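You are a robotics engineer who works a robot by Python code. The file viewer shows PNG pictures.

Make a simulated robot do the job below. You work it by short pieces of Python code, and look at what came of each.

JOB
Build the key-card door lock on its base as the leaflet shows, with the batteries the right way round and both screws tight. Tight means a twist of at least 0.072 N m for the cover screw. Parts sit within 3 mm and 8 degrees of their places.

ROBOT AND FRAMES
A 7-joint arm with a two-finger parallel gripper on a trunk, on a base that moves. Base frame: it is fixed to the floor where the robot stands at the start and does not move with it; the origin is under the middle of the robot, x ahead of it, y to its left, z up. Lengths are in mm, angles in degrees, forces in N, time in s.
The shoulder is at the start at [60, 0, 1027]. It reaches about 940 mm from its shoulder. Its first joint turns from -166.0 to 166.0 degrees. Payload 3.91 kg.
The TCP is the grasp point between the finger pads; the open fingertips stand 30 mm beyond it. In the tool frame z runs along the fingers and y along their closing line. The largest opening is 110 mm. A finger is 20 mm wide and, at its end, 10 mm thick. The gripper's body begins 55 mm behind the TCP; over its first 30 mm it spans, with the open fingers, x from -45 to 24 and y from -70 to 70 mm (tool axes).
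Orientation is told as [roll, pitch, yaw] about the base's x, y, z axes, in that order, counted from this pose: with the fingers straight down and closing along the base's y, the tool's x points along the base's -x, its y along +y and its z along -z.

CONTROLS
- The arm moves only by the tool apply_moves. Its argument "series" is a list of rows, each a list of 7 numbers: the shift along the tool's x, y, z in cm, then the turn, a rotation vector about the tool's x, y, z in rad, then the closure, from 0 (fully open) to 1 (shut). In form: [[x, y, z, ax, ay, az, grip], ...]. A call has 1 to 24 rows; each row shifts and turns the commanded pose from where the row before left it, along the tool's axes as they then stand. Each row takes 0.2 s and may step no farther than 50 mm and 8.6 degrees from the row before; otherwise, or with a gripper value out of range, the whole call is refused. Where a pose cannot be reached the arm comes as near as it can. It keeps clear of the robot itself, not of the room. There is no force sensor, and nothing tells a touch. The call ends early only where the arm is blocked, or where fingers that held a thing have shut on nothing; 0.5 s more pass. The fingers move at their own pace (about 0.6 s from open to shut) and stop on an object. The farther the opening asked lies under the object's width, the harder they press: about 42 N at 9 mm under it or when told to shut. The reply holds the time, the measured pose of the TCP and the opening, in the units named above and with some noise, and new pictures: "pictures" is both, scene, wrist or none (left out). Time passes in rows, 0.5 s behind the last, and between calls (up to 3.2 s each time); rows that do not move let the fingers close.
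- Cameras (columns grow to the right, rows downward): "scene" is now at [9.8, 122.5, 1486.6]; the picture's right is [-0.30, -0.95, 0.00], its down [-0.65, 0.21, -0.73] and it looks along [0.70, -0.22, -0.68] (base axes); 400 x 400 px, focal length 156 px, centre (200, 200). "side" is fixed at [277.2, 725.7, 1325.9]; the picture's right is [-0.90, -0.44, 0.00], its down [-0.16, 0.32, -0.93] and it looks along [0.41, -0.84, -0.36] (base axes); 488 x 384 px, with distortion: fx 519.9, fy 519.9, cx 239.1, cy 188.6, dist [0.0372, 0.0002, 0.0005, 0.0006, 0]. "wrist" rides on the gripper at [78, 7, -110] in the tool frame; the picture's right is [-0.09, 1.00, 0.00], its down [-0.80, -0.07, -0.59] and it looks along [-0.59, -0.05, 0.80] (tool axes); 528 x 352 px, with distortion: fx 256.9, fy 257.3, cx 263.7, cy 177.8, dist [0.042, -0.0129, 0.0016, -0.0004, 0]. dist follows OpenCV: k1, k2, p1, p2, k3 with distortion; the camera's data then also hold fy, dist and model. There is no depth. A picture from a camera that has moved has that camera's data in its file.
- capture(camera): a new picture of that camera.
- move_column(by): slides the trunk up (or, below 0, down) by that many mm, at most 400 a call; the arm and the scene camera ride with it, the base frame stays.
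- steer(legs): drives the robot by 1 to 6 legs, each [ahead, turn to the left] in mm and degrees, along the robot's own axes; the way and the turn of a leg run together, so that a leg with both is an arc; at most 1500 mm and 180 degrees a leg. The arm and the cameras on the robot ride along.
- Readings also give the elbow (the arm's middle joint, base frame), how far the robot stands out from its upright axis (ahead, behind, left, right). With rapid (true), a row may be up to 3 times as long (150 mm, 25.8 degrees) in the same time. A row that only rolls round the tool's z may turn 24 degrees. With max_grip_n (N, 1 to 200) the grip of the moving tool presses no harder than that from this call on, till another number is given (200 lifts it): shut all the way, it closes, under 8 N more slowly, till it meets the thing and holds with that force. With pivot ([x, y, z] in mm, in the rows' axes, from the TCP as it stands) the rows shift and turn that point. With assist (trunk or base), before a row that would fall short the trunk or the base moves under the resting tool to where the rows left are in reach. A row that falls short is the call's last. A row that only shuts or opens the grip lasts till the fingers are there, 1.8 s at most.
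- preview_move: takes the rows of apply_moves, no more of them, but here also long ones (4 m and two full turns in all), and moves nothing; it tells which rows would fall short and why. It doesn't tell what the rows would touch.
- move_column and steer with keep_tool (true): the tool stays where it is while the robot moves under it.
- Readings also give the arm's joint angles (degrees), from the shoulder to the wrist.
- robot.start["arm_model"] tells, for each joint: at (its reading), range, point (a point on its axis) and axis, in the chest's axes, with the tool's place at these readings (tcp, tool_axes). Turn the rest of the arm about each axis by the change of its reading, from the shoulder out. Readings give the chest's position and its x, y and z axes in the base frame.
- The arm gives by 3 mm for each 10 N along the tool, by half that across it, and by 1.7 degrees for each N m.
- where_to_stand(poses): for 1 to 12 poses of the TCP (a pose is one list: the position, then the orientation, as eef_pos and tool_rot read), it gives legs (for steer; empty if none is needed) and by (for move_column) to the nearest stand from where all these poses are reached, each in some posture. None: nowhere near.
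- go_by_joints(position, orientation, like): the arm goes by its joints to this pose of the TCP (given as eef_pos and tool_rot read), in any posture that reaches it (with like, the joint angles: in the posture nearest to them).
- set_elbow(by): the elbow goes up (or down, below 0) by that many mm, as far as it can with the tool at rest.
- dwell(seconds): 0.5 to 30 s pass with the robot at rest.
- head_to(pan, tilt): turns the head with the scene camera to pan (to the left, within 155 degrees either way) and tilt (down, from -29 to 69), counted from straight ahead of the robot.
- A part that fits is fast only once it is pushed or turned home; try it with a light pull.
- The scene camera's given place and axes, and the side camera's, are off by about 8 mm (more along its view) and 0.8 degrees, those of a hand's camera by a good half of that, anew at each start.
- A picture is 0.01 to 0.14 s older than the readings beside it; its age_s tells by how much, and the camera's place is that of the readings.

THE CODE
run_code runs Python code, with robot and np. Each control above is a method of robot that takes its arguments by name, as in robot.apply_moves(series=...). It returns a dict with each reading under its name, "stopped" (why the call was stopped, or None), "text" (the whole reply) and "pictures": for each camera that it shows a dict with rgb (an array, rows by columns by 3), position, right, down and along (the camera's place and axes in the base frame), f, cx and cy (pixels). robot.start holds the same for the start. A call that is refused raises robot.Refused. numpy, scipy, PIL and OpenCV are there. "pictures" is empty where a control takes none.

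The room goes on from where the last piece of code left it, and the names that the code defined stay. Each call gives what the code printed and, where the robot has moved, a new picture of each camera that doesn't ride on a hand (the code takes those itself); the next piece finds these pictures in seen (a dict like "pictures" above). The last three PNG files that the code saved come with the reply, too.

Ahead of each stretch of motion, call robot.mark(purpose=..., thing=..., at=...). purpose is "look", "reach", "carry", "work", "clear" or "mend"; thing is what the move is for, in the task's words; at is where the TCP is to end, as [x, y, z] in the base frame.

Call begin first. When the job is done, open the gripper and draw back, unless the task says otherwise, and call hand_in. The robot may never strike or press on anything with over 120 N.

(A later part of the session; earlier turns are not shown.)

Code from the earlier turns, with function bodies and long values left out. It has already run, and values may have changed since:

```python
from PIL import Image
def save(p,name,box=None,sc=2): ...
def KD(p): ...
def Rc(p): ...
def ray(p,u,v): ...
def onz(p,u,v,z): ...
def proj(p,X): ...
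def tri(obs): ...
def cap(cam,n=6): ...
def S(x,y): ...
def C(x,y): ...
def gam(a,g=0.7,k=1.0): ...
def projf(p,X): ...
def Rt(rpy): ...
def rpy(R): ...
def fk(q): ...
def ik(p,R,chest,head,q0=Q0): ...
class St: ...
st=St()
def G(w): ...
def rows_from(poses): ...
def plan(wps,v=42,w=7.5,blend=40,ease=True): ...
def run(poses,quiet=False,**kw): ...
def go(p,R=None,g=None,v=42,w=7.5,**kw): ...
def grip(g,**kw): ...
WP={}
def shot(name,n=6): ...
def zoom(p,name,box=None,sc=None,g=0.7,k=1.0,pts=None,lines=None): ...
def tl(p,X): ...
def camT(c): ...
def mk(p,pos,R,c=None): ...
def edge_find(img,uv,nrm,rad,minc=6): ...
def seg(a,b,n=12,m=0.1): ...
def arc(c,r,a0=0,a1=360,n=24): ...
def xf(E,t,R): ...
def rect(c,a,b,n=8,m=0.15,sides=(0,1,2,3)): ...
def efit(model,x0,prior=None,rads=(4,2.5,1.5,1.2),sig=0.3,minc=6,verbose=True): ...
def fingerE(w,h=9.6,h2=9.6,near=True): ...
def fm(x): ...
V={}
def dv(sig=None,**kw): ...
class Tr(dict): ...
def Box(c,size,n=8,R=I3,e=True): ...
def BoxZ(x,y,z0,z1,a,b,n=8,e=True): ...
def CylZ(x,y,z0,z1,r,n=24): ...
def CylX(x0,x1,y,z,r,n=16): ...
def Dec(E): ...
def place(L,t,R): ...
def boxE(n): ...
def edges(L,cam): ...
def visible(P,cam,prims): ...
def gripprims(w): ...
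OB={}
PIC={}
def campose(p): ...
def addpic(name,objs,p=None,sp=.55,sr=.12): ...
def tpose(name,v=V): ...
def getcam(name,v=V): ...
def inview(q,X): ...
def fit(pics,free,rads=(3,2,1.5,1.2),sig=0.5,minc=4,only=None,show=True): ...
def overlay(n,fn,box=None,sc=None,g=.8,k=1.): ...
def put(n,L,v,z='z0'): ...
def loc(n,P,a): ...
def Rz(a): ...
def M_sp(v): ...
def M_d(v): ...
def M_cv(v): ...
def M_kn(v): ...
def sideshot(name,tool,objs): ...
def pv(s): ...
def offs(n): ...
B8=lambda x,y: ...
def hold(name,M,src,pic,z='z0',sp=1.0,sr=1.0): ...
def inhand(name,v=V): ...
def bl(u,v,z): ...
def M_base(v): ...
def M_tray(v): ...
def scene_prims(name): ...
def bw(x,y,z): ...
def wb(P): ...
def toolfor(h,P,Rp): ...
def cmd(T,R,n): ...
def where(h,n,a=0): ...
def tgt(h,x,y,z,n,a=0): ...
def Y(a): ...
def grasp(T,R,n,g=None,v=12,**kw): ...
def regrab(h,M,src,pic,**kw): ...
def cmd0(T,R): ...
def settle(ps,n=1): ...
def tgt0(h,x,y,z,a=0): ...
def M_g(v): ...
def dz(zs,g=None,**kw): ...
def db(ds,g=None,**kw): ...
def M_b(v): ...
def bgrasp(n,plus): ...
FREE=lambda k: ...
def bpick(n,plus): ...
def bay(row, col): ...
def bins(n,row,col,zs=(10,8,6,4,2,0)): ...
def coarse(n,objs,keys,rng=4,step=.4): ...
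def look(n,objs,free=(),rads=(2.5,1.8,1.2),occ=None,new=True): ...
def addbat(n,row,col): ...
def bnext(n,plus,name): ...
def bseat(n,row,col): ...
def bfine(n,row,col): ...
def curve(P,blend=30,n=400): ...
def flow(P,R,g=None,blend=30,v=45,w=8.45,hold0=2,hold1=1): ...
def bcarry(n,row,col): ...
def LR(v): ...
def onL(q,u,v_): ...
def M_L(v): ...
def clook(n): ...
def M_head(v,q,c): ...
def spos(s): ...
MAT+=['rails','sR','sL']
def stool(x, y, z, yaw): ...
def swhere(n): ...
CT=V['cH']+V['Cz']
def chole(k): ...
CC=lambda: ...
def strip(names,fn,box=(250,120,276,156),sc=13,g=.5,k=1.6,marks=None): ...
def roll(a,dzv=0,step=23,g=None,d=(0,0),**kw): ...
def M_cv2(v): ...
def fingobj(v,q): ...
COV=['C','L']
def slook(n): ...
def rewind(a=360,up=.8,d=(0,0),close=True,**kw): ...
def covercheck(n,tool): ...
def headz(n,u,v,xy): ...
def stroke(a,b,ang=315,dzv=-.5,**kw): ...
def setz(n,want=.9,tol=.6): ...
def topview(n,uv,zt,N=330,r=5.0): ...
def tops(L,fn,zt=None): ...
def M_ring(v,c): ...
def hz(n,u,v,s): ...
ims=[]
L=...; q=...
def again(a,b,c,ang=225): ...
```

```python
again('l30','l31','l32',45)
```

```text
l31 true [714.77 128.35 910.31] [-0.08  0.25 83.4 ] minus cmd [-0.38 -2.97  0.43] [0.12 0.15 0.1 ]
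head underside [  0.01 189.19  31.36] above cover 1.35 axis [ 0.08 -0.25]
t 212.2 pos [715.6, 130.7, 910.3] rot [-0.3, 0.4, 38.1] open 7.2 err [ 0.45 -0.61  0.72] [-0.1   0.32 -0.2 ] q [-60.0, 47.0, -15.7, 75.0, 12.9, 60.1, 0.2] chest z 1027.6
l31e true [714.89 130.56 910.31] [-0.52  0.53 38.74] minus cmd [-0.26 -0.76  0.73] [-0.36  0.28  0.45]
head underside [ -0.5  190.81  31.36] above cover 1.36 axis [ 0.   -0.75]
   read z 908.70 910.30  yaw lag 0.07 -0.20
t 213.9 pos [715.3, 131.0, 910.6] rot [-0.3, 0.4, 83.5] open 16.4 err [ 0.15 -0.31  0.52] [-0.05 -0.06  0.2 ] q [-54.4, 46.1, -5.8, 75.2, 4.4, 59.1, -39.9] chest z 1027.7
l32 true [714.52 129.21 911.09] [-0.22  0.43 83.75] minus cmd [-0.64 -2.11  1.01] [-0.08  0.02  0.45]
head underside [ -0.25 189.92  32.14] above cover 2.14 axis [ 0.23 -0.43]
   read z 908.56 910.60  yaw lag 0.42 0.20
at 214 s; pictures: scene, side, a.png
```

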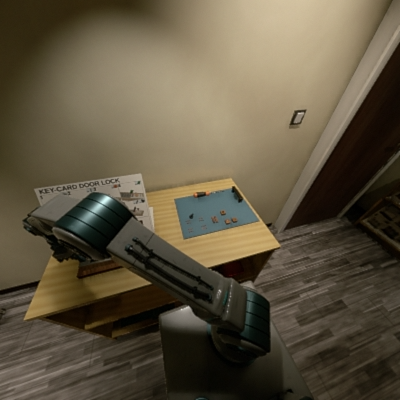

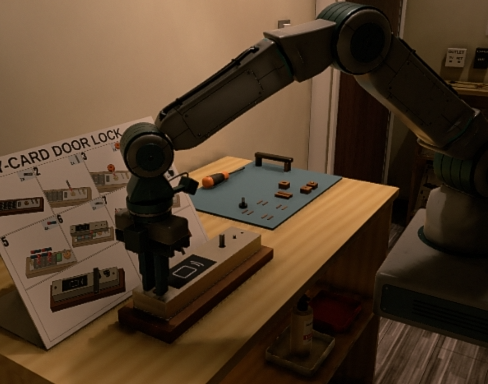

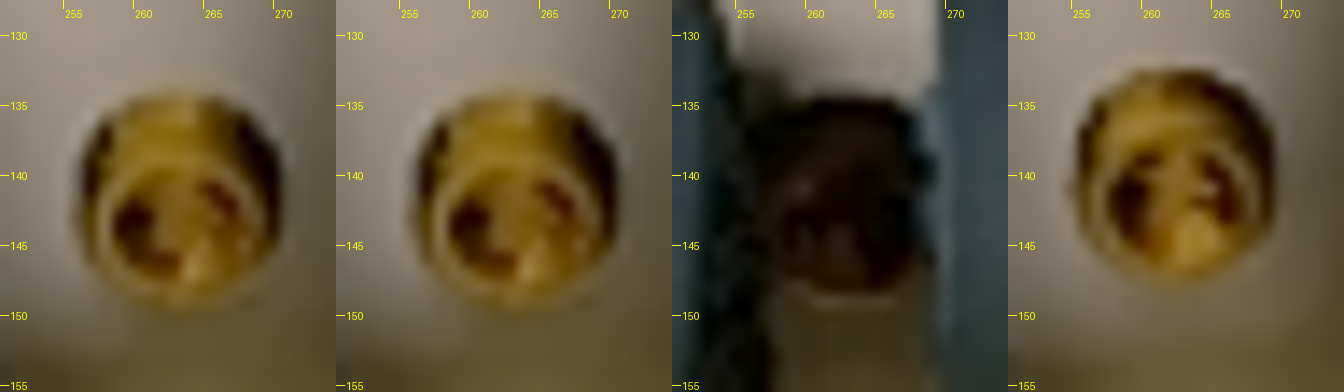

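```python
tops([('l25',(262.9,143.2)),('l29',(263.3,143.7)),('l30',(263.3,143.9)),('l32',(262.3,142.1))],'a.png')
print(headz('l32',262.3,142.1,(.5,190.7)))
```

```text
3.5267167848540986
at 214 s; pictures: a.png
```

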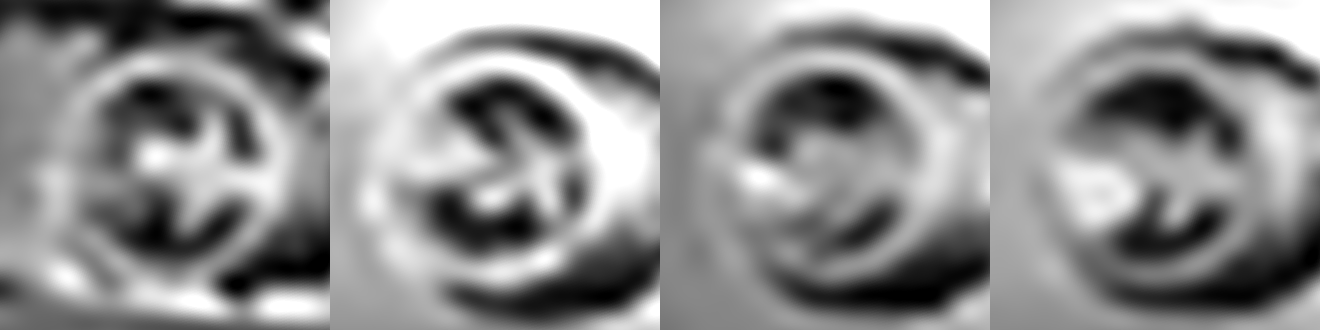

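```python
run([(st.p+[0,0,-.6],st.R,st.g),(st.p+[0,0,-.6],st.R,1.0)]); a=slook('l33')
dz([-3,-6,-8.5]); b=slook('l34')
strip(['l32','l33','l34'],'a.png',box=(251,128,275,156),sc=14,k=1.0,g=.7)
```

```text
t 214.5 pos [715.5, 131.0, 910.5] rot [-0.3, 0.4, 83.4] open 7.2 err [ 0.35 -0.31  1.02] [-0.05 -0.06  0.1 ] q [-54.4, 46.2, -5.9, 75.1, 4.3, 59.1, -39.8] chest z 1027.7
l33 true [714.89 129.3  910.18] [-0.26  0.48 83.6 ] minus cmd [-0.26 -2.01  0.7 ] [-0.13 -0.01  0.3 ]
head underside [  0.12 190.04  31.23] above cover 1.22 axis [ 0.26 -0.48]
   read z 908.52 910.50  yaw lag 0.33 0.10
t 215.4 pos [715.4, 130.8, 910.2] rot [-0.7, 0.1, 83.6] open 7.1 err [ 0.25 -0.51  9.22] [ 0.2  -0.49  0.3 ] q [-54.3, 46.2, -5.8, 75.3, 4.3, 58.6, -39.8] chest z 1026.5
l34 true [714.64 129.15 910.07] [-0.65  0.16 83.68] minus cmd [-0.52 -2.16  9.09] [ 0.15 -0.43  0.39]
head underside [  0.11 190.04  31.12] above cover 1.12 axis [ 0.65 -0.15]
   read z 909.02 910.20  yaw lag 0.42 0.30
at 215 s; pictures: scene, side, a.png
```

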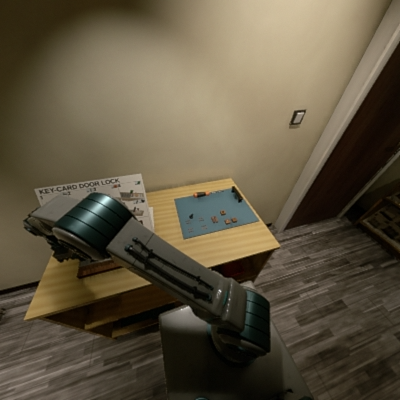

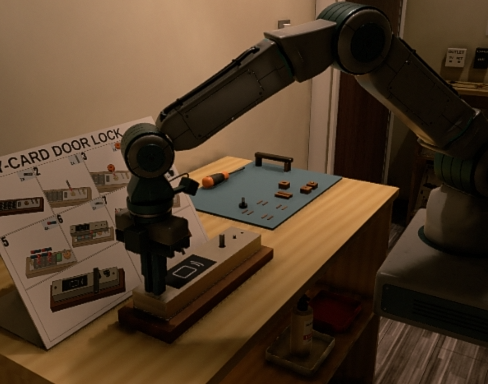

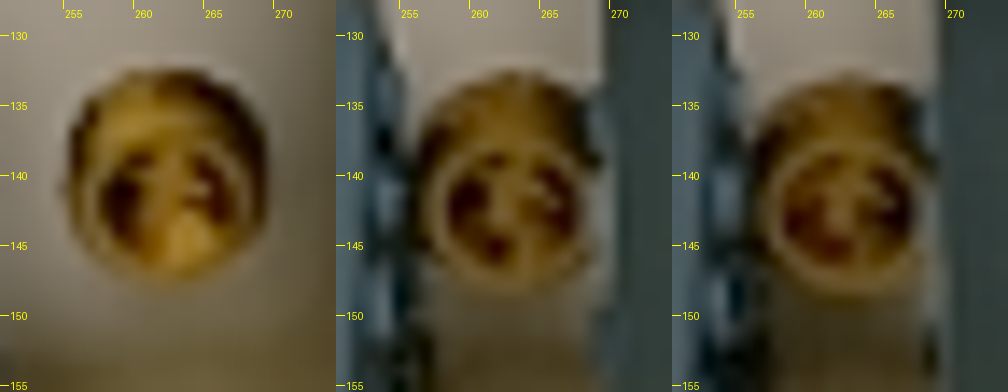

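```python
robot.mark(purpose='clear',thing='first cover screw',at=(st.p+[0,0,60]).tolist())
run([(st.p+[0,0,4],st.R,1.0),(st.p+[0,0,8.5],st.R,1.0),(st.p+[0,0,8.5],st.R,G(16))])
st.off=np.array([0.6,-0.9,-1.2])
Rs=Y(83.3); Ts=spos('R')+[0,0,31.8]-Rs@[0,-.55,0]
robot.mark(purpose='reach',thing='second cover screw',at=Ts.tolist())
T,R=cmd0(Ts,Rs)
run(settle(flow([st.p+[0,0,50],T+[0,0,85],T+[0,0,10]],R,G(16),blend=[(35,50),(70,45)]),2))
look('r1',MAT); overlay('r1','a.png',(0,0,528,240)); print(Rs.T@(tpose('r1')[0]-Ts))
sideshot('sr1','r1',['C','wood']); zoom(PIC['sr1']['p'],'b.png',(110,210,280,350))
```

```text
t 216.3 pos [716.4, 129.1, 909.4] rot [0.0, -0.1, 83.6] open 16.2 err [ 1.25 -2.21 -0.08] [0.48 0.18 0.3 ] q [-53.9, 46.0, -5.4, 75.5, 4.5, 58.8, -40.2] chest z 1026.9
t 220.8 pos [678.5, -564.2, 879.6] rot [0.0, -0.1, 83.6] open 16.2 err [ 0.18 -0.29 -2.91] [ 0.15 -0.09  0.22] q [13.3, 30.4, -18.3, 113.4, 14.7, 38.4, -128.8] chest z 1027.2
r1 true [ 677.58 -563.97  878.67] [-0.03 -0.05 83.65] minus cmd [-0.74 -0.05 -3.84] [ 0.09 -0.12  0.27]
[-0.68  1.43 -7.36]
at 221 s; pictures: scene, side, a.png, b.png
```

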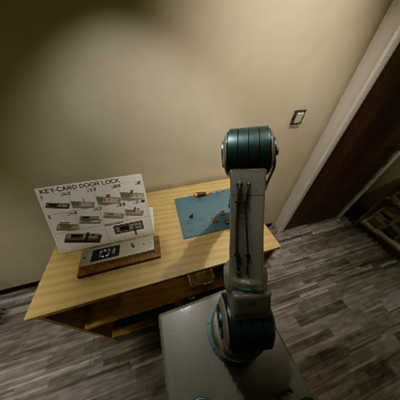

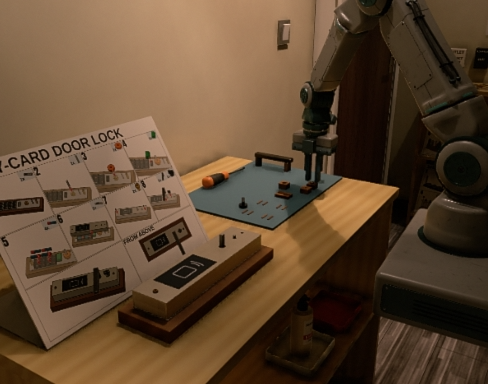

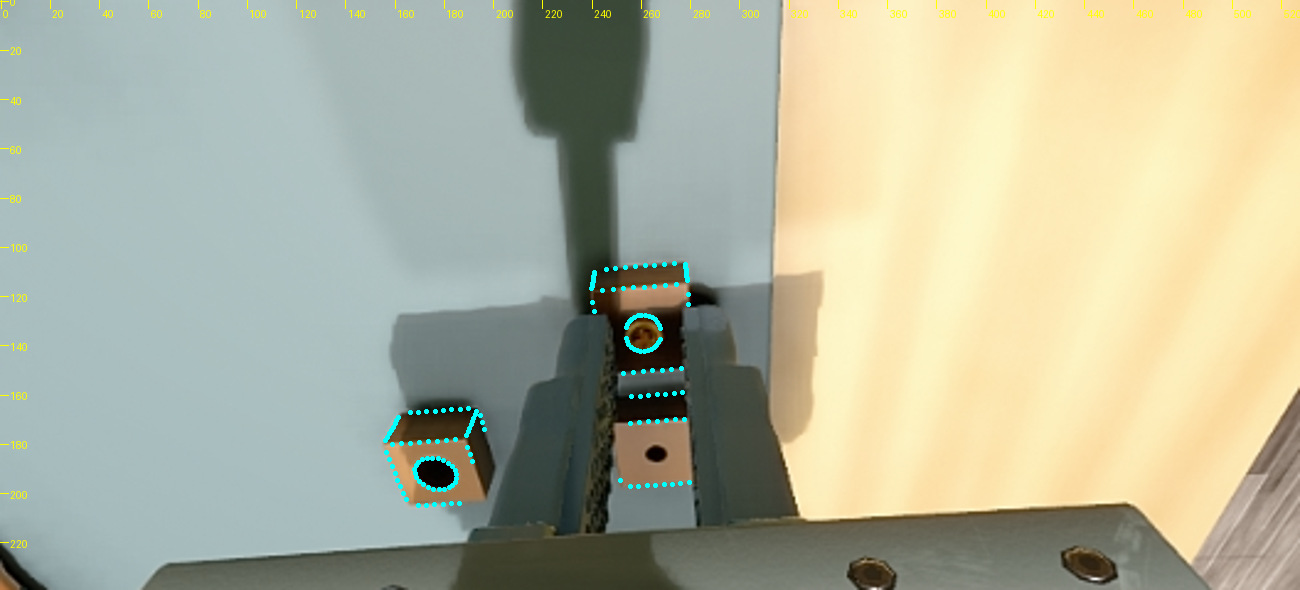

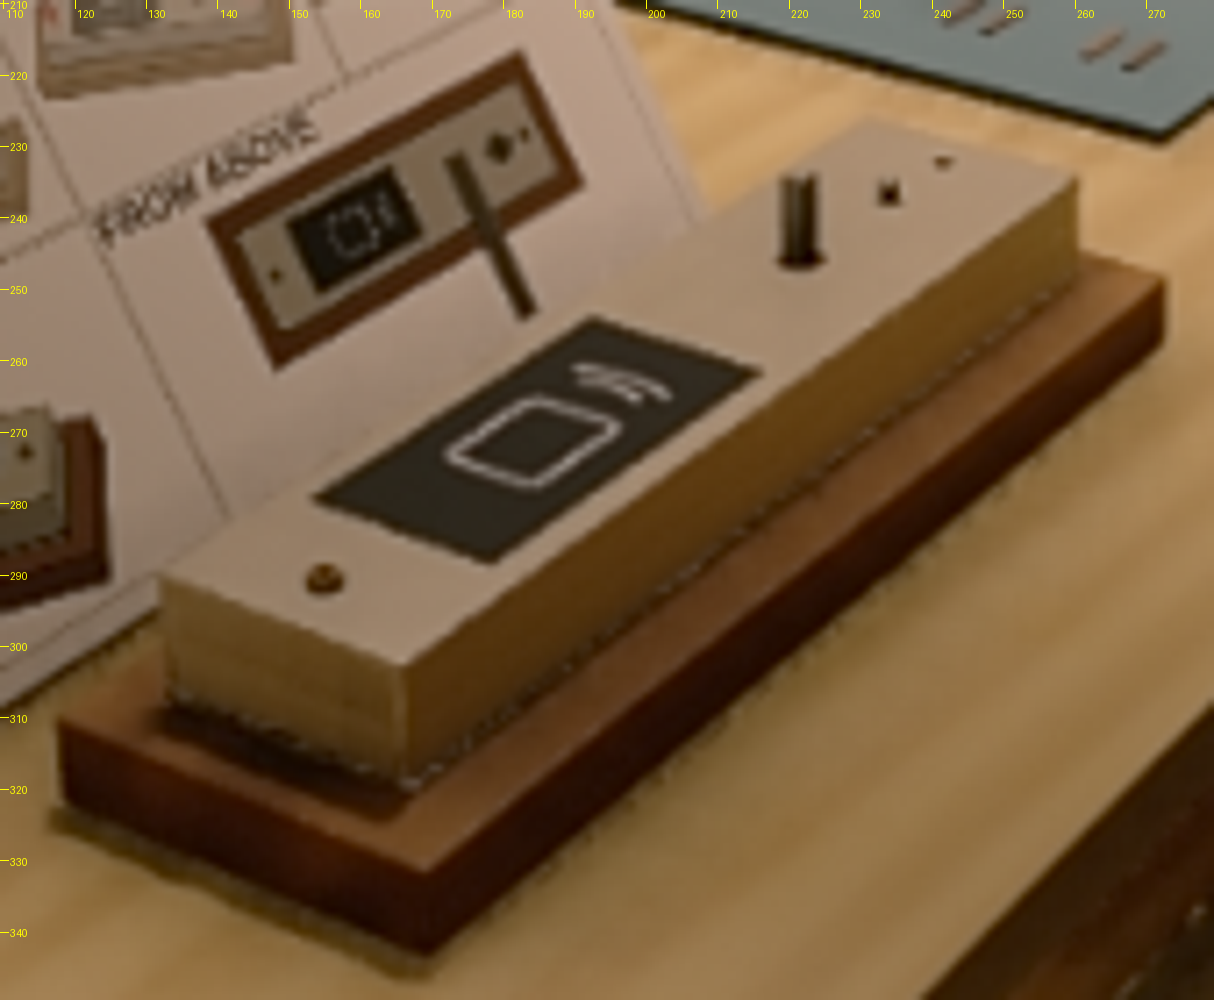

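```python
T,R=cmd(Ts,Rs,'r1'); T[:2]=st.p[:2]+.85*(T[:2]-st.p[:2])
run([(T+[0,0,z],R,st.g) for z in(4.5,2,0,-1.5,-1.5)])
look('r2',MAT); e=Rs.T@(tpose('r2')[0]-Ts); print(e)
ps=[(st.p+[0,0,e[2]-.3],st.R,st.g)]*2 if e[2]<-.7 else []
ps.append((ps[-1][0] if ps else st.p,st.R,1.0)); run(ps,max_grip_n=26)
look('r3',[o for o in MAT if o!='sR']); print(Rs.T@(tpose('r3')[0]-Ts)); strip(['l3','l4','r2','r3'],'a.png',box=(251,128,275,156),sc=14,k=1.2,g=.6)
t,R=tpose('r3'); print(R.T@(spos('R')-t))
```

```text
t 221.9 pos [680.5, -565.8, 873.2] rot [0.0, 0.0, 83.1] open 16.2 err [ 1.04 -1.17 -0.44] [ 0.09 -0.12  0.07] q [13.5, 31.4, -17.9, 113.2, 15.2, 37.6, -128.5] chest z 1027.2
r2 true [ 679.83 -564.71  871.91] [-0.06  0.06 83.16] minus cmd [ 0.37 -0.07 -1.73] [ 0.02 -0.17  0.13]
[-0.21 -0.9  -0.6 ]
t 222.9 pos [680.7, -565.5, 872.4] rot [0.0, 0.0, 83.1] open 8.0 err [ 1.24 -0.87 -1.24] [ 0.09 -0.12  0.07] q [13.6, 31.4, -17.9, 113.1, 15.2, 37.6, -128.6] chest z 1027.2
r3 true [ 679.84 -564.77  871.67] [-0.06  0.03 83.17] minus cmd [ 0.38 -0.14 -1.97] [ 0.06 -0.18  0.14]
[-0.15 -0.91 -0.37]
[ 0.13  0.39 32.16]
at 223 s; pictures: scene, side, a.png
```

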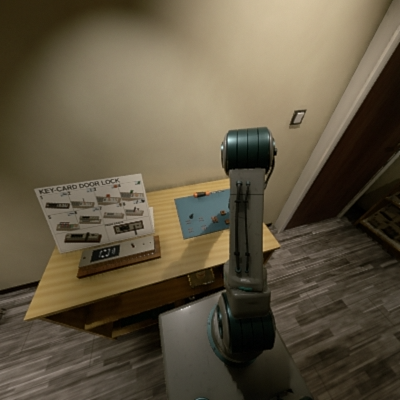

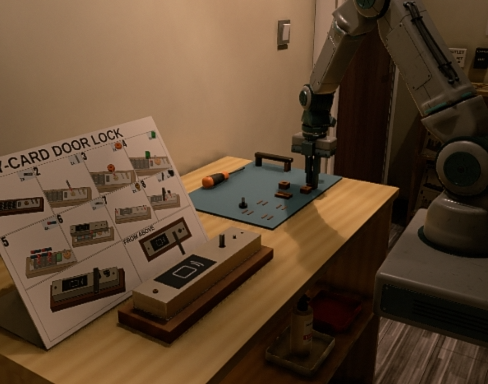

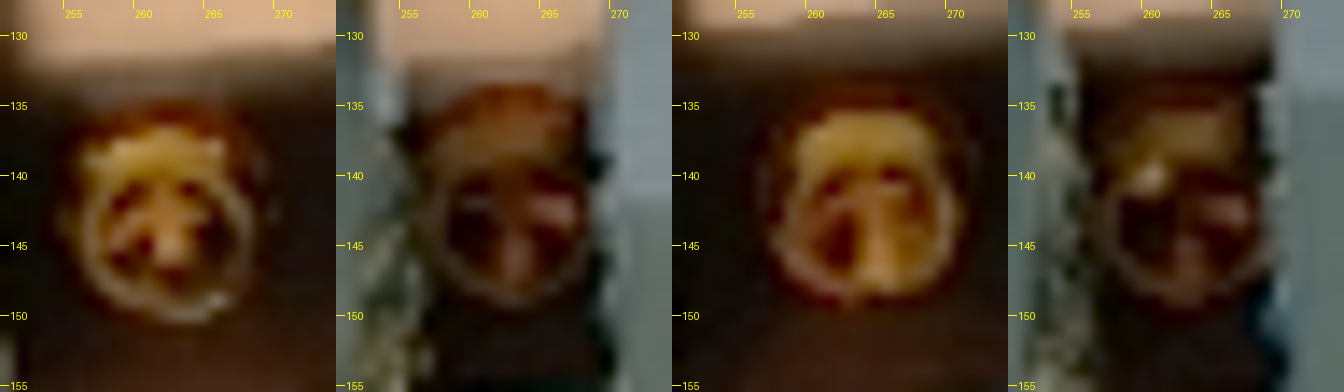

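```python
HS=np.array([-0.1,-.55,32.2]); MAT.remove('sR')
HR_=(chole('h1')[:2]+[0,V['poy']])/2; print(chole('h1'),HR_)
st.off=np.array([0.3,-0.9,-1.5])
T,R=cmd0(*stool(*HR_,CT+13,173.3))
robot.mark(purpose='carry',thing='second cover screw',at=(T-[0,0,10]).tolist())
p0=st.p.copy(); pre=[(p0+[0,0,z],st.R,1.0) for z in(3,9,18)]
st.p=p0+[0,0,18]; ps=flow([p0+[0,0,80],T+[0,0,30],T],R,blend=[(45,70),(35,25)],hold0=0); st.p=p0
ps=settle(pre+ps); print(len(ps)); run(ps)
OB['pin']=lambda v,q:put('B',[CylZ(0,v['piy'],0,v['piH'],v['pir'],12)],v,'zp')
COV=['C','L','pin']
slook('r4'); overlay('r4','a.png',(0,0,528,240)); strip(['l5','l6','r3','r4'],'b.png')
```

```text
[  0.01 -70.85   0.  ] [  0.01 -70.75]
17
t 226.5 pos [685.4, -130.9, 922.4] rot [0.3, -0.3, 173.7] open 7.8 err [ 0.71 -0.96 -0.98] [-0.21  0.25  0.32] q [-22.1, 22.5, 9.1, 116.2, -5.2, 42.0, -143.7] chest z 1026.7
r4 true [ 686.02 -131.28  924.67] [  0.29  -0.35 173.81] minus cmd [ 1.33 -1.34  1.3 ] [-0.2   0.3   0.43]
head underside [  0.88 -71.23  45.8 ] above cover 15.80 axis [-0.35 -0.29]
   read z 922.15 922.40  yaw lag 0.46 0.32
at 226 s; pictures: scene, side, a.png, b.png
```

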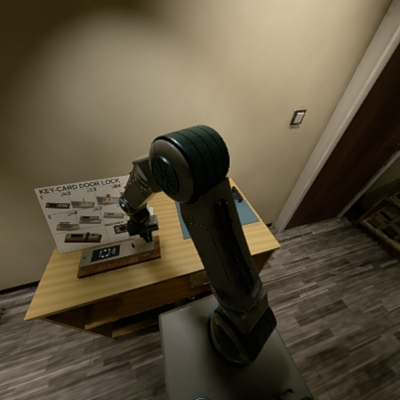

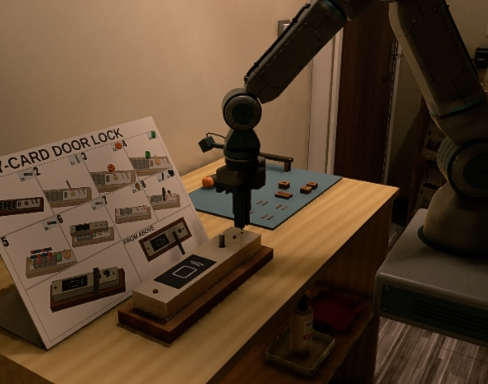

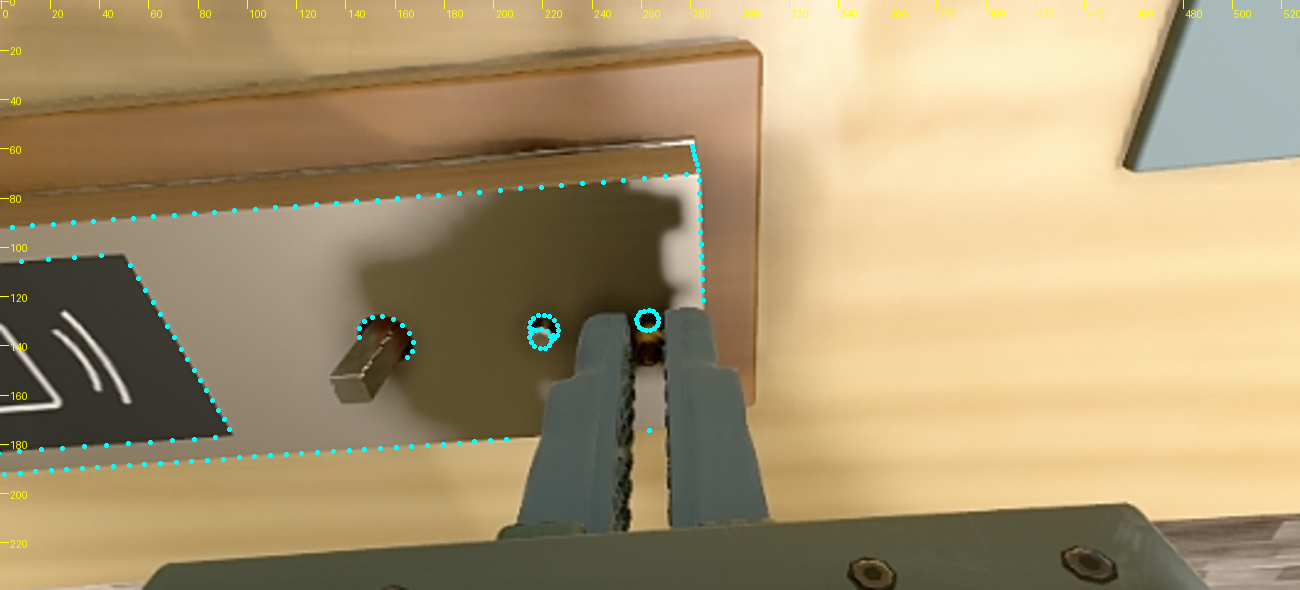

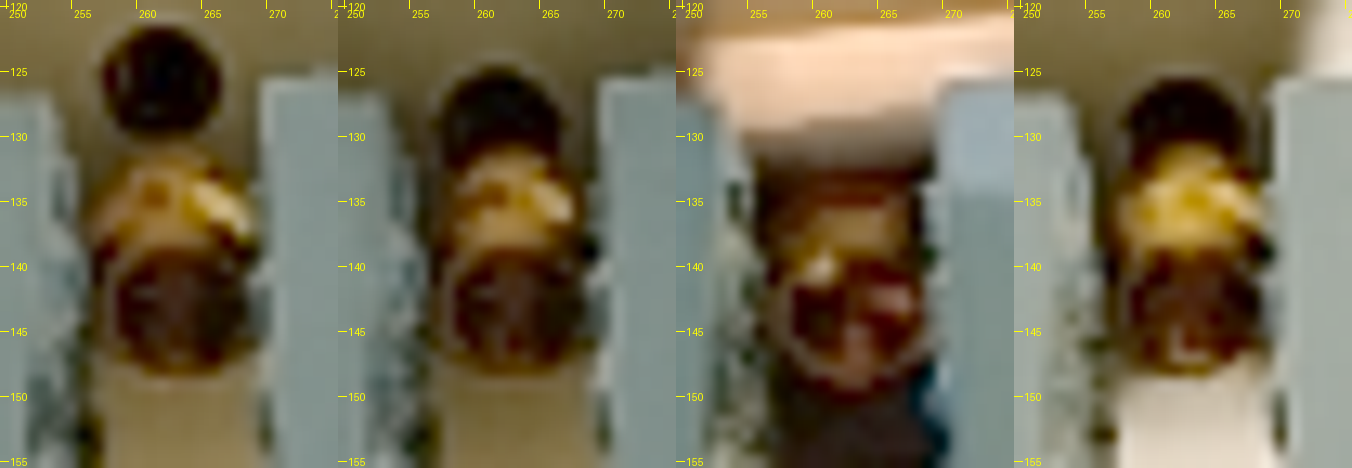

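```python
sideshot('sr4','r4',['fing','C','wood'])
PIC['r4']['objs']=['C','pin']
fit(['r4'],['r4_*'],rads=(1.2,1))
overlay('r4','a.png',(30,60,310,190)); overlay('sr4','b.png',(215,205,265,250))
sv=dict(V); fit(['sr4'],['r4_0','r4_2'],only=['fing'],rads=(2,1.5,1.2)); print(tpose('r4')[0]); V.update(sv)
for n in('l5','l9','l24','l18'):
    sv=dict(V); a=tpose(n)[0]; fit(['s'+n],[n+'_0',n+'_2'],only=['fing'],rads=(2,1.5,1.2),show=False); print(n,a,tpose(n)[0]); V.update(sv)
```

```text
r4/C:149,0.13 r4/pin:13,0.75
r4_0=0.47(0.13) r4_1=-0.19(0.10) r4_2=2.36(0.25) r4_3=-0.01(0.10) r4_4=0.11(0.11) r4_5=0.04(0.06)
sr4/fing:46,0.31
r4_0=0.57(0.23) r4_2=1.10(0.58)
[ 686.11 -131.26  923.37]
l5 [715.76 128.05 926.74] [716.14 128.05 926.74]
l9 [715.69 128.59 913.87] [717.42 128.59 913.46]
l24 [715.33 128.34 909.83] [717.14 128.34 909.18]
l18 [717.12 129.81 908.5 ] [718.02 129.81 908.35]
at 226 s; pictures: a.png, b.png
```

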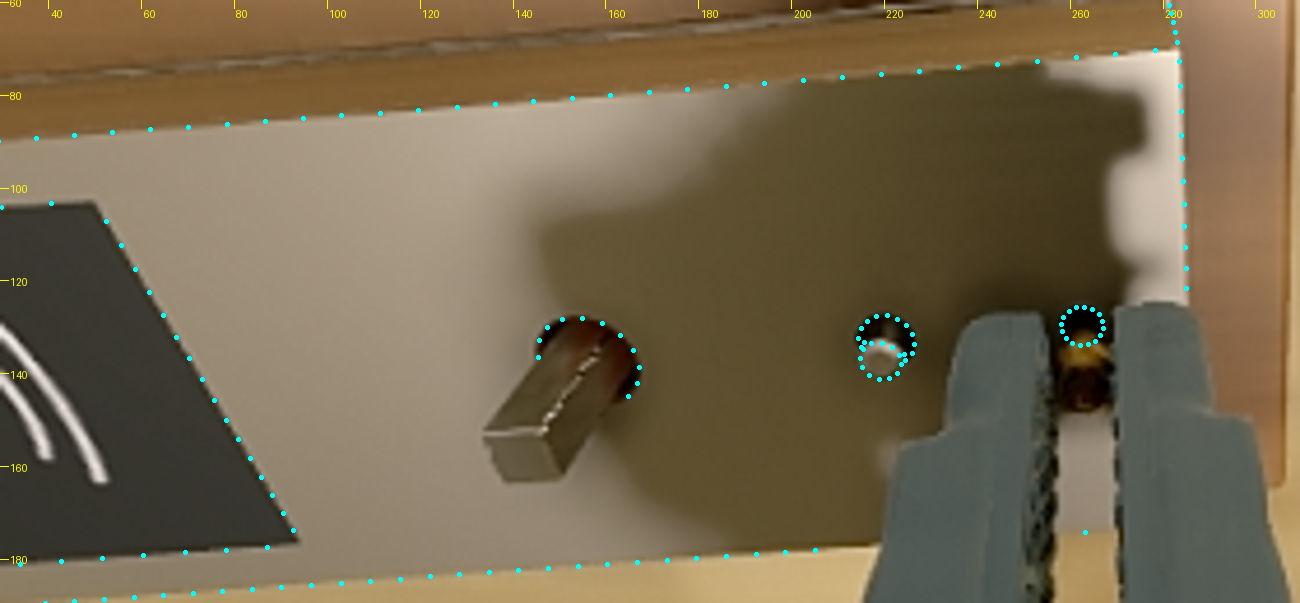

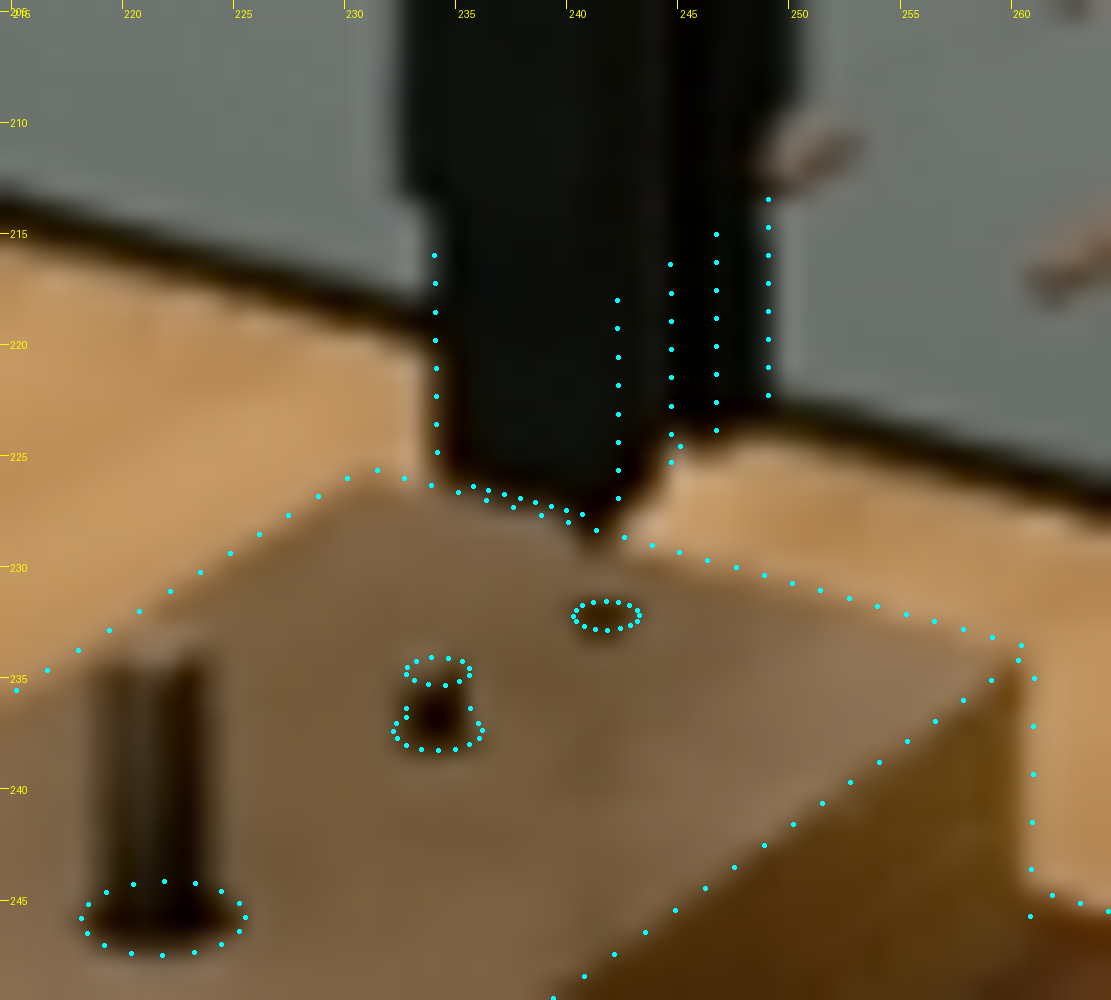

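```python
COV=['C','L']
P=swhere('r4'); d=np.r_[HR_-P[:2],0]*.8
db([d+[0,0,z] for z in(-2,-4.5,-6,-6)]); P=slook('r5'); strip(['l7','l8','r4','r5'],'b.png')
```

```text
head underside [  0.86 -71.22  45.76] above cover 15.76 axis [-0.36 -0.29]
t 227.4 pos [685.1, -129.8, 916.7] rot [0.2, -0.2, 173.6] open 7.8 err [ 1.04 -0.31 -0.68] [-0.13  0.14  0.22] q [-22.1, 23.0, 9.0, 116.5, -5.3, 41.1, -143.5] chest z 1026.7
r5 true [ 685.56 -131.64  917.39] [  0.14  -0.32 173.7 ] minus cmd [ 1.5  -2.15  0.01] [-0.05  0.25  0.32]
head underside [  0.48 -71.56  38.52] above cover 8.51 axis [-0.32 -0.14]
   read z 915.72 916.70  yaw lag 0.28 0.22
at 227 s; pictures: scene, side, b.png
```

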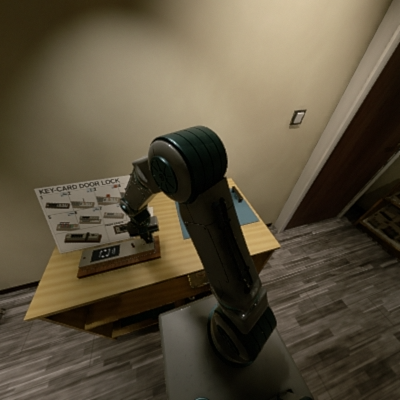

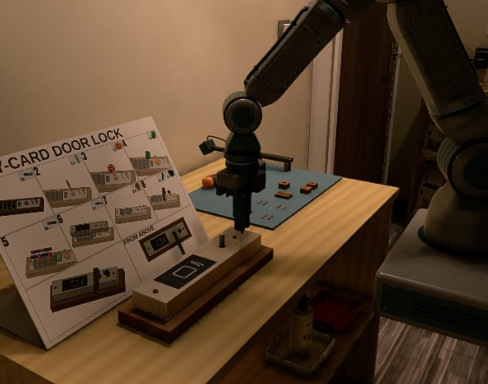

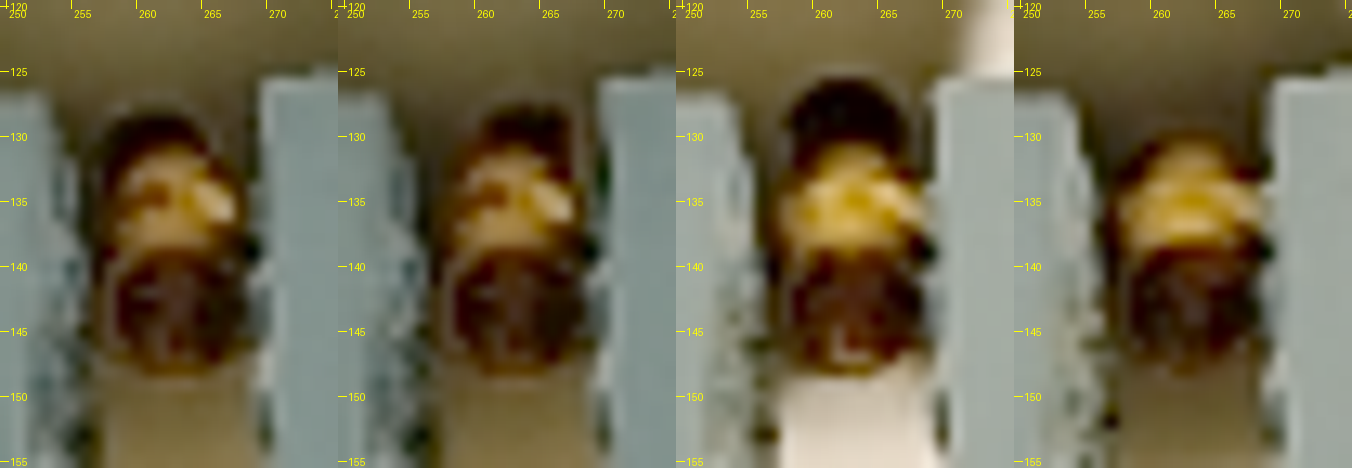

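```python
db([(-.45,.65,0)]*2); P=slook('r6')
if np.linalg.norm(P[:2]-HR_)<.6:
    dz([-.8,-1.6,-2.5,-3.5,-4.5,-5.5,-6.3,-6.3]); P=slook('r7'); strip(['l11','r5','r6','r7'],'b.png')
else: strip(['l11','r5','r6'],'b.png')
```

```text
t 227.8 pos [683.6, -129.4, 916.6] rot [0.2, -0.2, 173.6] open 7.8 err [-0.09 -0.61 -0.78] [-0.13  0.14  0.22] q [-22.2, 23.0, 9.1, 116.6, -5.3, 41.0, -143.4] chest z 1026.7
r6 true [ 685.4  -131.16  917.51] [  0.13  -0.28 173.7 ] minus cmd [ 1.71 -2.36  0.13] [-0.04  0.22  0.32]
head underside [  0.28 -71.09  38.64] above cover 8.63 axis [-0.28 -0.13]
   read z 917.07 916.60  yaw lag 0.22 0.22
t 229.5 pos [684.8, -129.5, 912.9] rot [0.1, -0.3, 173.5] open 7.8 err [ 1.11 -0.71  1.82] [-0.01  0.23  0.12] q [-22.3, 23.5, 9.0, 116.6, -5.6, 40.6, -143.0] chest z 1026.8
r7 true [ 684.7  -131.02  913.26] [  0.2   -0.33 173.7 ] minus cmd [ 1.02 -2.23  2.18] [-0.11  0.27  0.33]
head underside [ -0.45 -71.08  34.39] above cover 4.38 axis [-0.33 -0.2 ]
   read z 911.05 912.90  yaw lag 0.33 0.12
at 230 s; pictures: scene, side, b.png
```

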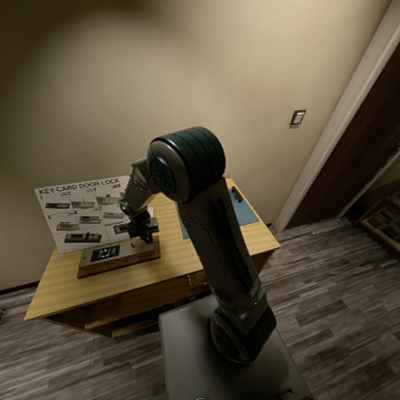

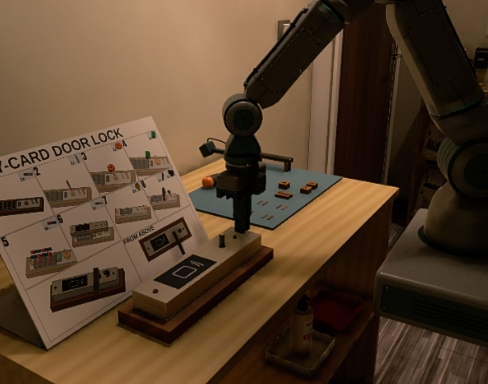

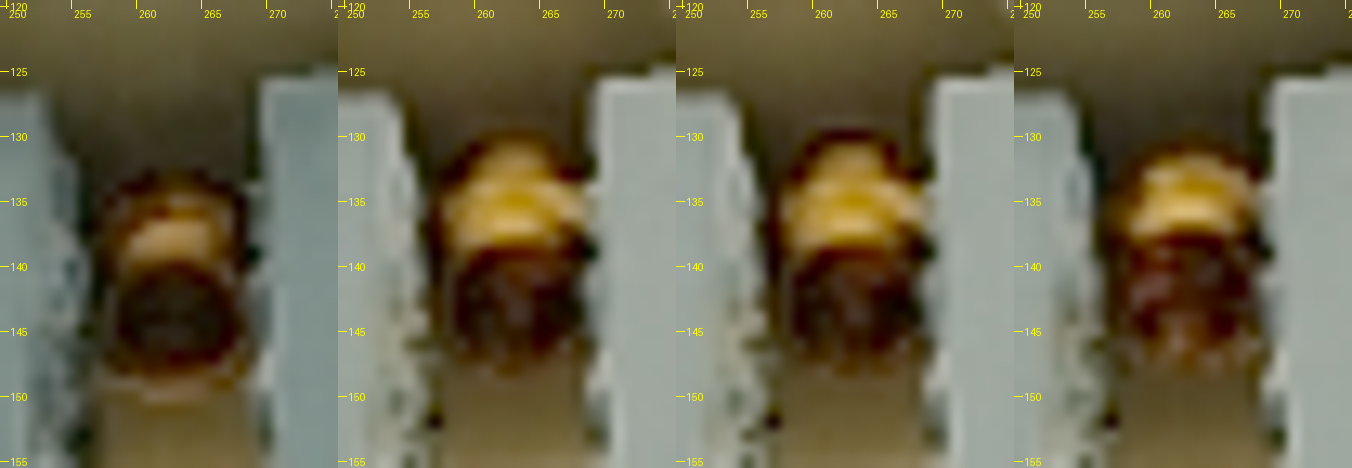

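```python
import inspect
print(OB.keys()); print(list(WP.keys()))
p=cap('wrist',8); zoom(p,'a.png',(200,90,330,200),7,.6,1.0)
```

```text
dict_keys(['sb', 'kR', 'kL', 'sp', 'd', 'g', 'cv', 'b1', 'b2', 'b3', 'b4', 'kn', 'fing', 'Hsp', 'base', 'tray', 'pads', 'dG', 'Hd', 'S', 'D', 'rail', 'gG', 'Hg', 'G', 'b3G', 'Hb3', 'Pb3', 'b1G', 'Hb1', 'Pb1', 'b2G', 'Hb2', 'Pb2', 'Hb4', 'Pb4', 'L', 'Hc', 'C', 'wood', 'sR', 'sL', 'rails', 'pin'])
['m1', 'm2', 'm3', 'h1', 'h2', 'h3', 'h4', 'h5', 'h6', 'h7', 'h8', 'h9', 'd1', 'd2', 'd3', 'd4', 'd5', 'd6', 'd7', 'd8', 'g1', 'g2', 'g3', 'g4', 'g5', 'g6', 'g7', 'b3a', 'b3b', 'b3c', 'b3d', 'b3e', 'b3f', 'b3g', 'b3h', 'b1a', 'b1b', 'b1c', 'b1d', 'b1e', 'b1g', 'b1h', 'b2a', 'b2b', 'b2c', 'b2d', 'b2e', 'b2g', 'b2h', 'b4a', 'b4b', 'b4c', 'b4d', 'b4e', 'b4g', 'b4h', 'c1', 'c2', 'c3', 'c4', 'c5', 'c6', 'c7', 'c8', 'c9', 'l1', 'l2', 'l3', 'l4', 'l5', 'l6', 'l7', 'l8', 'l9', 'l10', 'l11', 'l12', 'l13', 'l14', 'l15', 'l16', 'l17', 'l18', 'l19', 'l20', 'l21', 'l22', 'l23', 'l24', 'l25', 'l26', 'l27', 'l28', 'l29', 'l29e', 'l30', 'l31', 'l31e', 'l32', 'l33', 'l34', 'r1', 'r2', 'r3', 'r4', 'r5', 'r6', 'r7']
at 230 s; pictures: a.png
```

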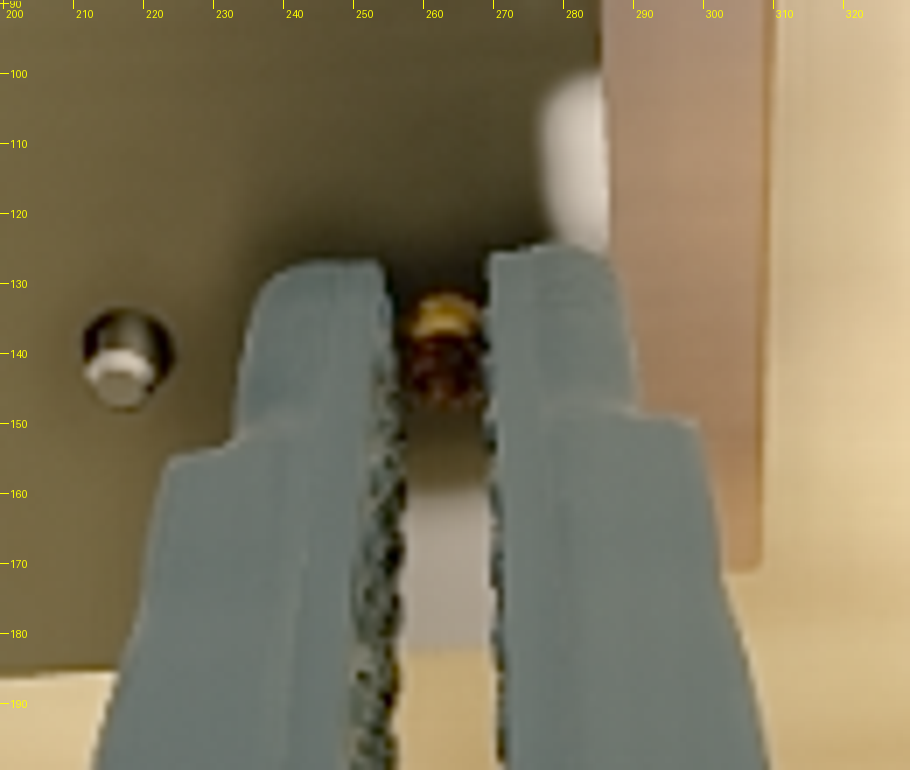

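```python
for n in ['l5','l6','l7','l8','l9','l10','l11','l12','r4','r5','r6','r7']:
    try:
        print(n,end=' '); t,R=tpose(n); print('cmd',WP[n]['cp'],'true',t,'mp',WP[n]['mp'],'yaw %.0f'%rpy(R)[2],'open',WP[n]['open'])
    except Exception as e: print(e)
print(HS, chole('h1'),chole('h4'))
strip(['r4','r5','r6','r7'],'a.png',box=(250,120,276,156),sc=12,g=.5,k=1.4)
strip(['l6','l7','l8','l9'],'b.png',box=(250,120,276,156),sc=12,g=.5,k=1.4)
print(st.last['text'])
```

```text
l5 cmd [715.13 128.87 924.47] true [715.76 128.05 926.74] mp [715.6 129.4 926.3] yaw 174 open 7.8
l6 cmd [714.65 129.77 917.81] true [714.05 128.59 919.9 ] mp [713.2 129.6 918.6] yaw 173 open 7.8
l7 cmd [715.94 130.07 915.81] true [715.77 127.99 918.14] mp [716.1 128.9 917.7] yaw 173 open 7.8
l8 cmd [716.06 131.06 914.81] true [714.83 129.65 917.68] mp [714.7 131.3 917.3] yaw 173 open 7.8
l9 cmd [716.45 130.56 911.81] true [715.69 128.59 913.87] mp [716.3 129.7 913.6] yaw 173 open 8.0
l10 cmd [716.25 130.58 910.31] true [715.71 128.78 912.5 ] mp [716.8 130.3 912.4] yaw 173 open 7.9
l11 cmd [715.95 130.62 908.51] true [715.76 128.74 912.4 ] mp [716.7 130.4 912.4] yaw 173 open 7.8
l12 cmd [715.95 130.62 908.31] true [715.28 129.15 912.09] mp [716.4 130.3 912.1] yaw 83 open 7.8
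r4 cmd [ 684.69 -129.94  923.38] true [ 686.01 -131.26  924.63] mp [ 685.4 -130.9  922.4] yaw 174 open 7.8
r5 cmd [ 684.06 -129.49  917.38] true [ 685.56 -131.64  917.39] mp [ 685.1 -129.8  916.7] yaw 174 open 7.8
r6 cmd [ 683.69 -128.79  917.38] true [ 685.4  -131.16  917.51] mp [ 683.6 -129.4  916.6] yaw 174 open 7.8
r7 cmd [ 683.69 -128.79  911.08] true [ 684.7  -131.02  913.26] mp [ 684.8 -129.5  912.9] yaw 174 open 7.8
[-0.1  -0.55 32.2 ] [  0.01 -70.85   0.  ] [  0.79 190.77   0.  ]
time_s: 229.5
eef_pos: [684.8, -129.5, 912.9]
tool_rot: [0.1, -0.3, 173.5]
opening: 7.8
joint angles: [-22.3, 23.5, 9.0, 116.6, -5.6, 40.6, -143.0]
elbow: [464.0, -255.4, 1362.0]
joints allow a turn about the tool's z of: [360.0, -80.0]
trunk travel left (down, up): [-472.0, 138.0]
robot x, y, heading: [228.5, -312.7, -4.4]
stands out: [543.0, 256.0, 276.0, 258.0]
chest position: [229.1, -313.7, 1026.8]
chest axes: [[0.9971, -0.076, 0.0004], [0.076, 0.9971, 0.0003], [-0.0004, -0.0003, 1.0]]
head pan, tilt: [-17.7, 43.0]
at 230 s; pictures: a.png, b.png
```

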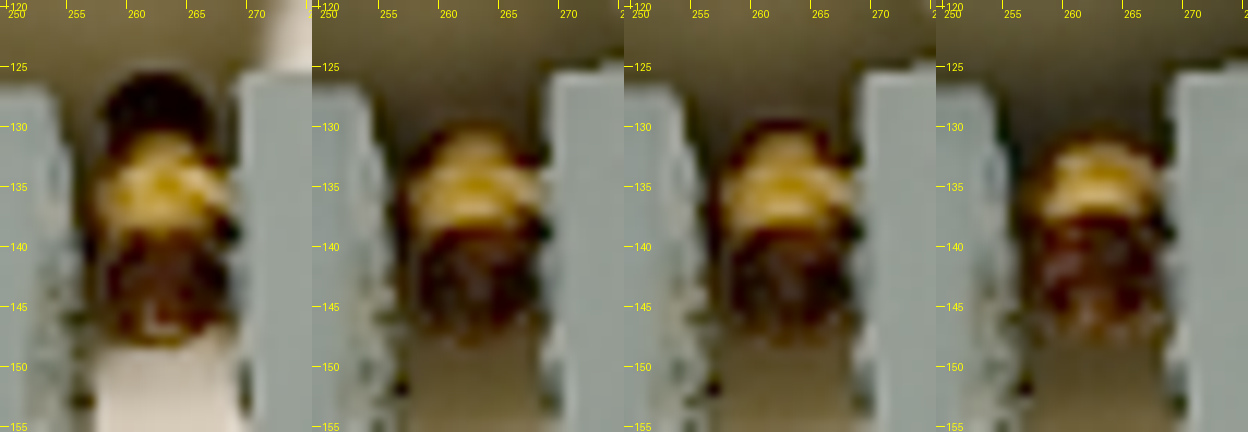

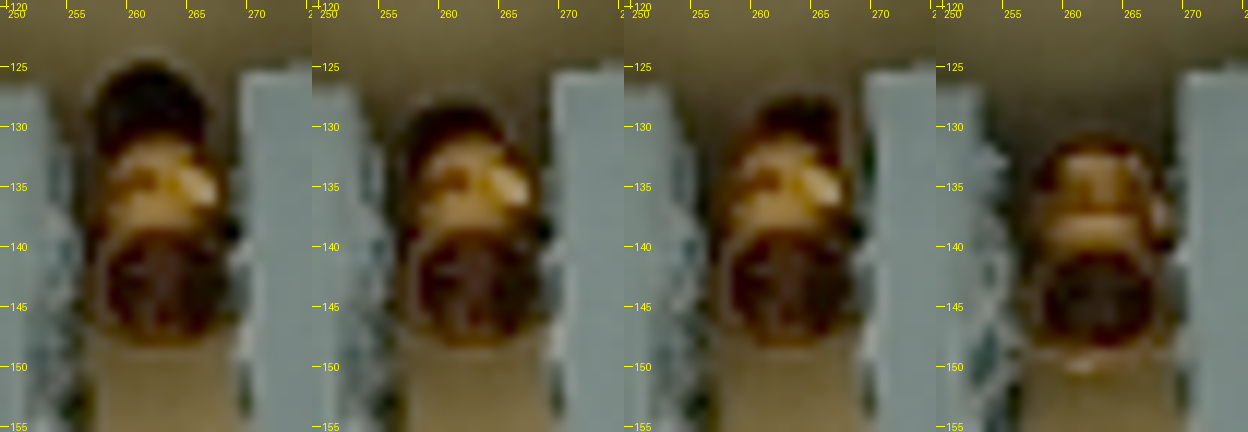

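```python
robot.mark(purpose='work',thing='second cover screw',at=[684.9,-130.5,912.0])
db([(.3,.3,-1.2),(.4,.3,-2.3)]); slook('r8')
strip(['r7','r8','l10','l11'],'a.png',box=(250,120,276,156),sc=12,g=.5,k=1.4)
```

```text
t 230.0 pos [684.8, -129.5, 912.9] rot [0.1, -0.3, 173.5] open 7.8 err [ 0.68 -0.96  4.12] [-0.01  0.23  0.12] q [-22.3, 23.5, 9.0, 116.6, -5.6, 40.5, -143.0] chest z 1026.7
r8 true [ 684.7  -130.96  913.2 ] [  0.21  -0.31 173.7 ] minus cmd [ 0.58 -2.42  4.42] [-0.12  0.25  0.32]
head underside [ -0.45 -71.02  34.33] above cover 4.32 axis [-0.31 -0.21]
   read z 911.02 912.90  yaw lag 0.33 0.12
at 230 s; pictures: scene, side, a.png
```

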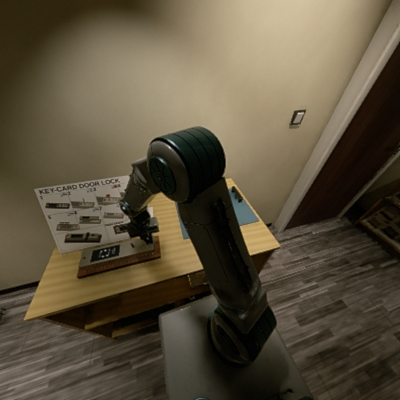

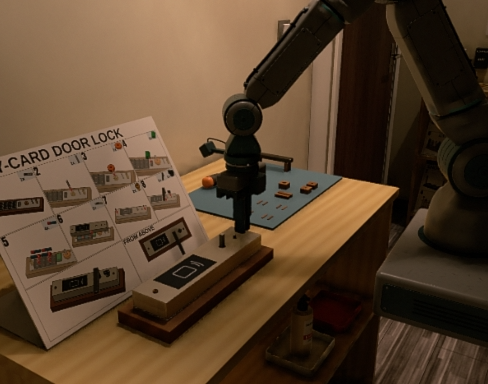

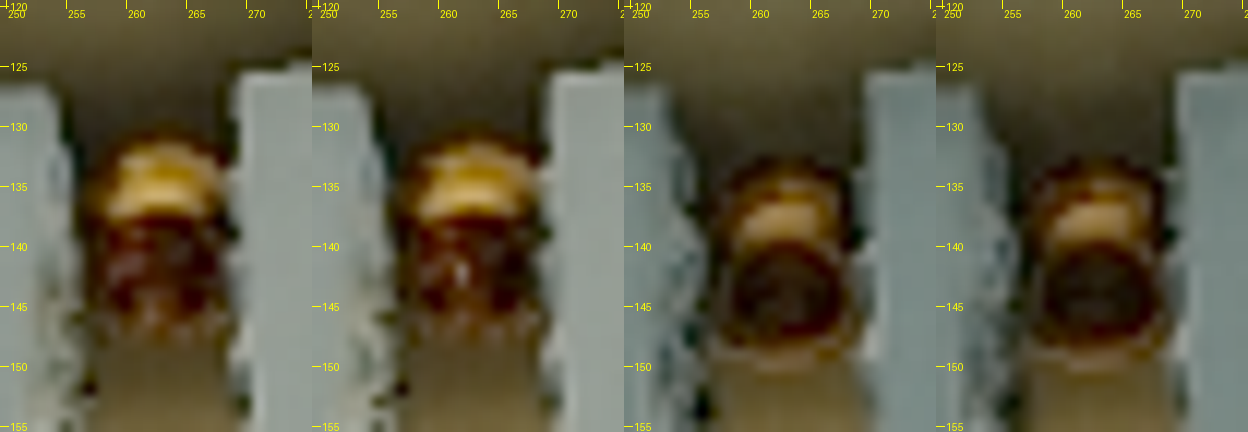

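```python
roll(312,-0.1); slook('r9')
strip(['r7','r8','r9'],'a.png',box=(250,120,276,156),sc=12,g=.5,k=1.4)
overlay('r9','b.png')
```

```text
t 233.2 pos [683.9, -131.7, 911.4] rot [-0.1, 0.0, -138.5] open 7.8 err [-0.22 -3.16  2.72] [ 0.13 -0.01  0.12] q [-79.3, 41.5, -65.5, 116.8, 48.0, 54.5, 121.9] chest z 1027.4
r9 true [ 684.22 -131.63  911.92] [  -0.42    0.27 -137.84] minus cmd [ 0.1  -3.09  3.25] [ 0.54 -0.01  0.78]
head underside [ -1.12 -71.62  33.06] above cover 3.05 axis [-0.13  0.48]
   read z 911.22 911.40  yaw lag 0.19 0.12
at 233 s; pictures: scene, side, a.png, b.png
```

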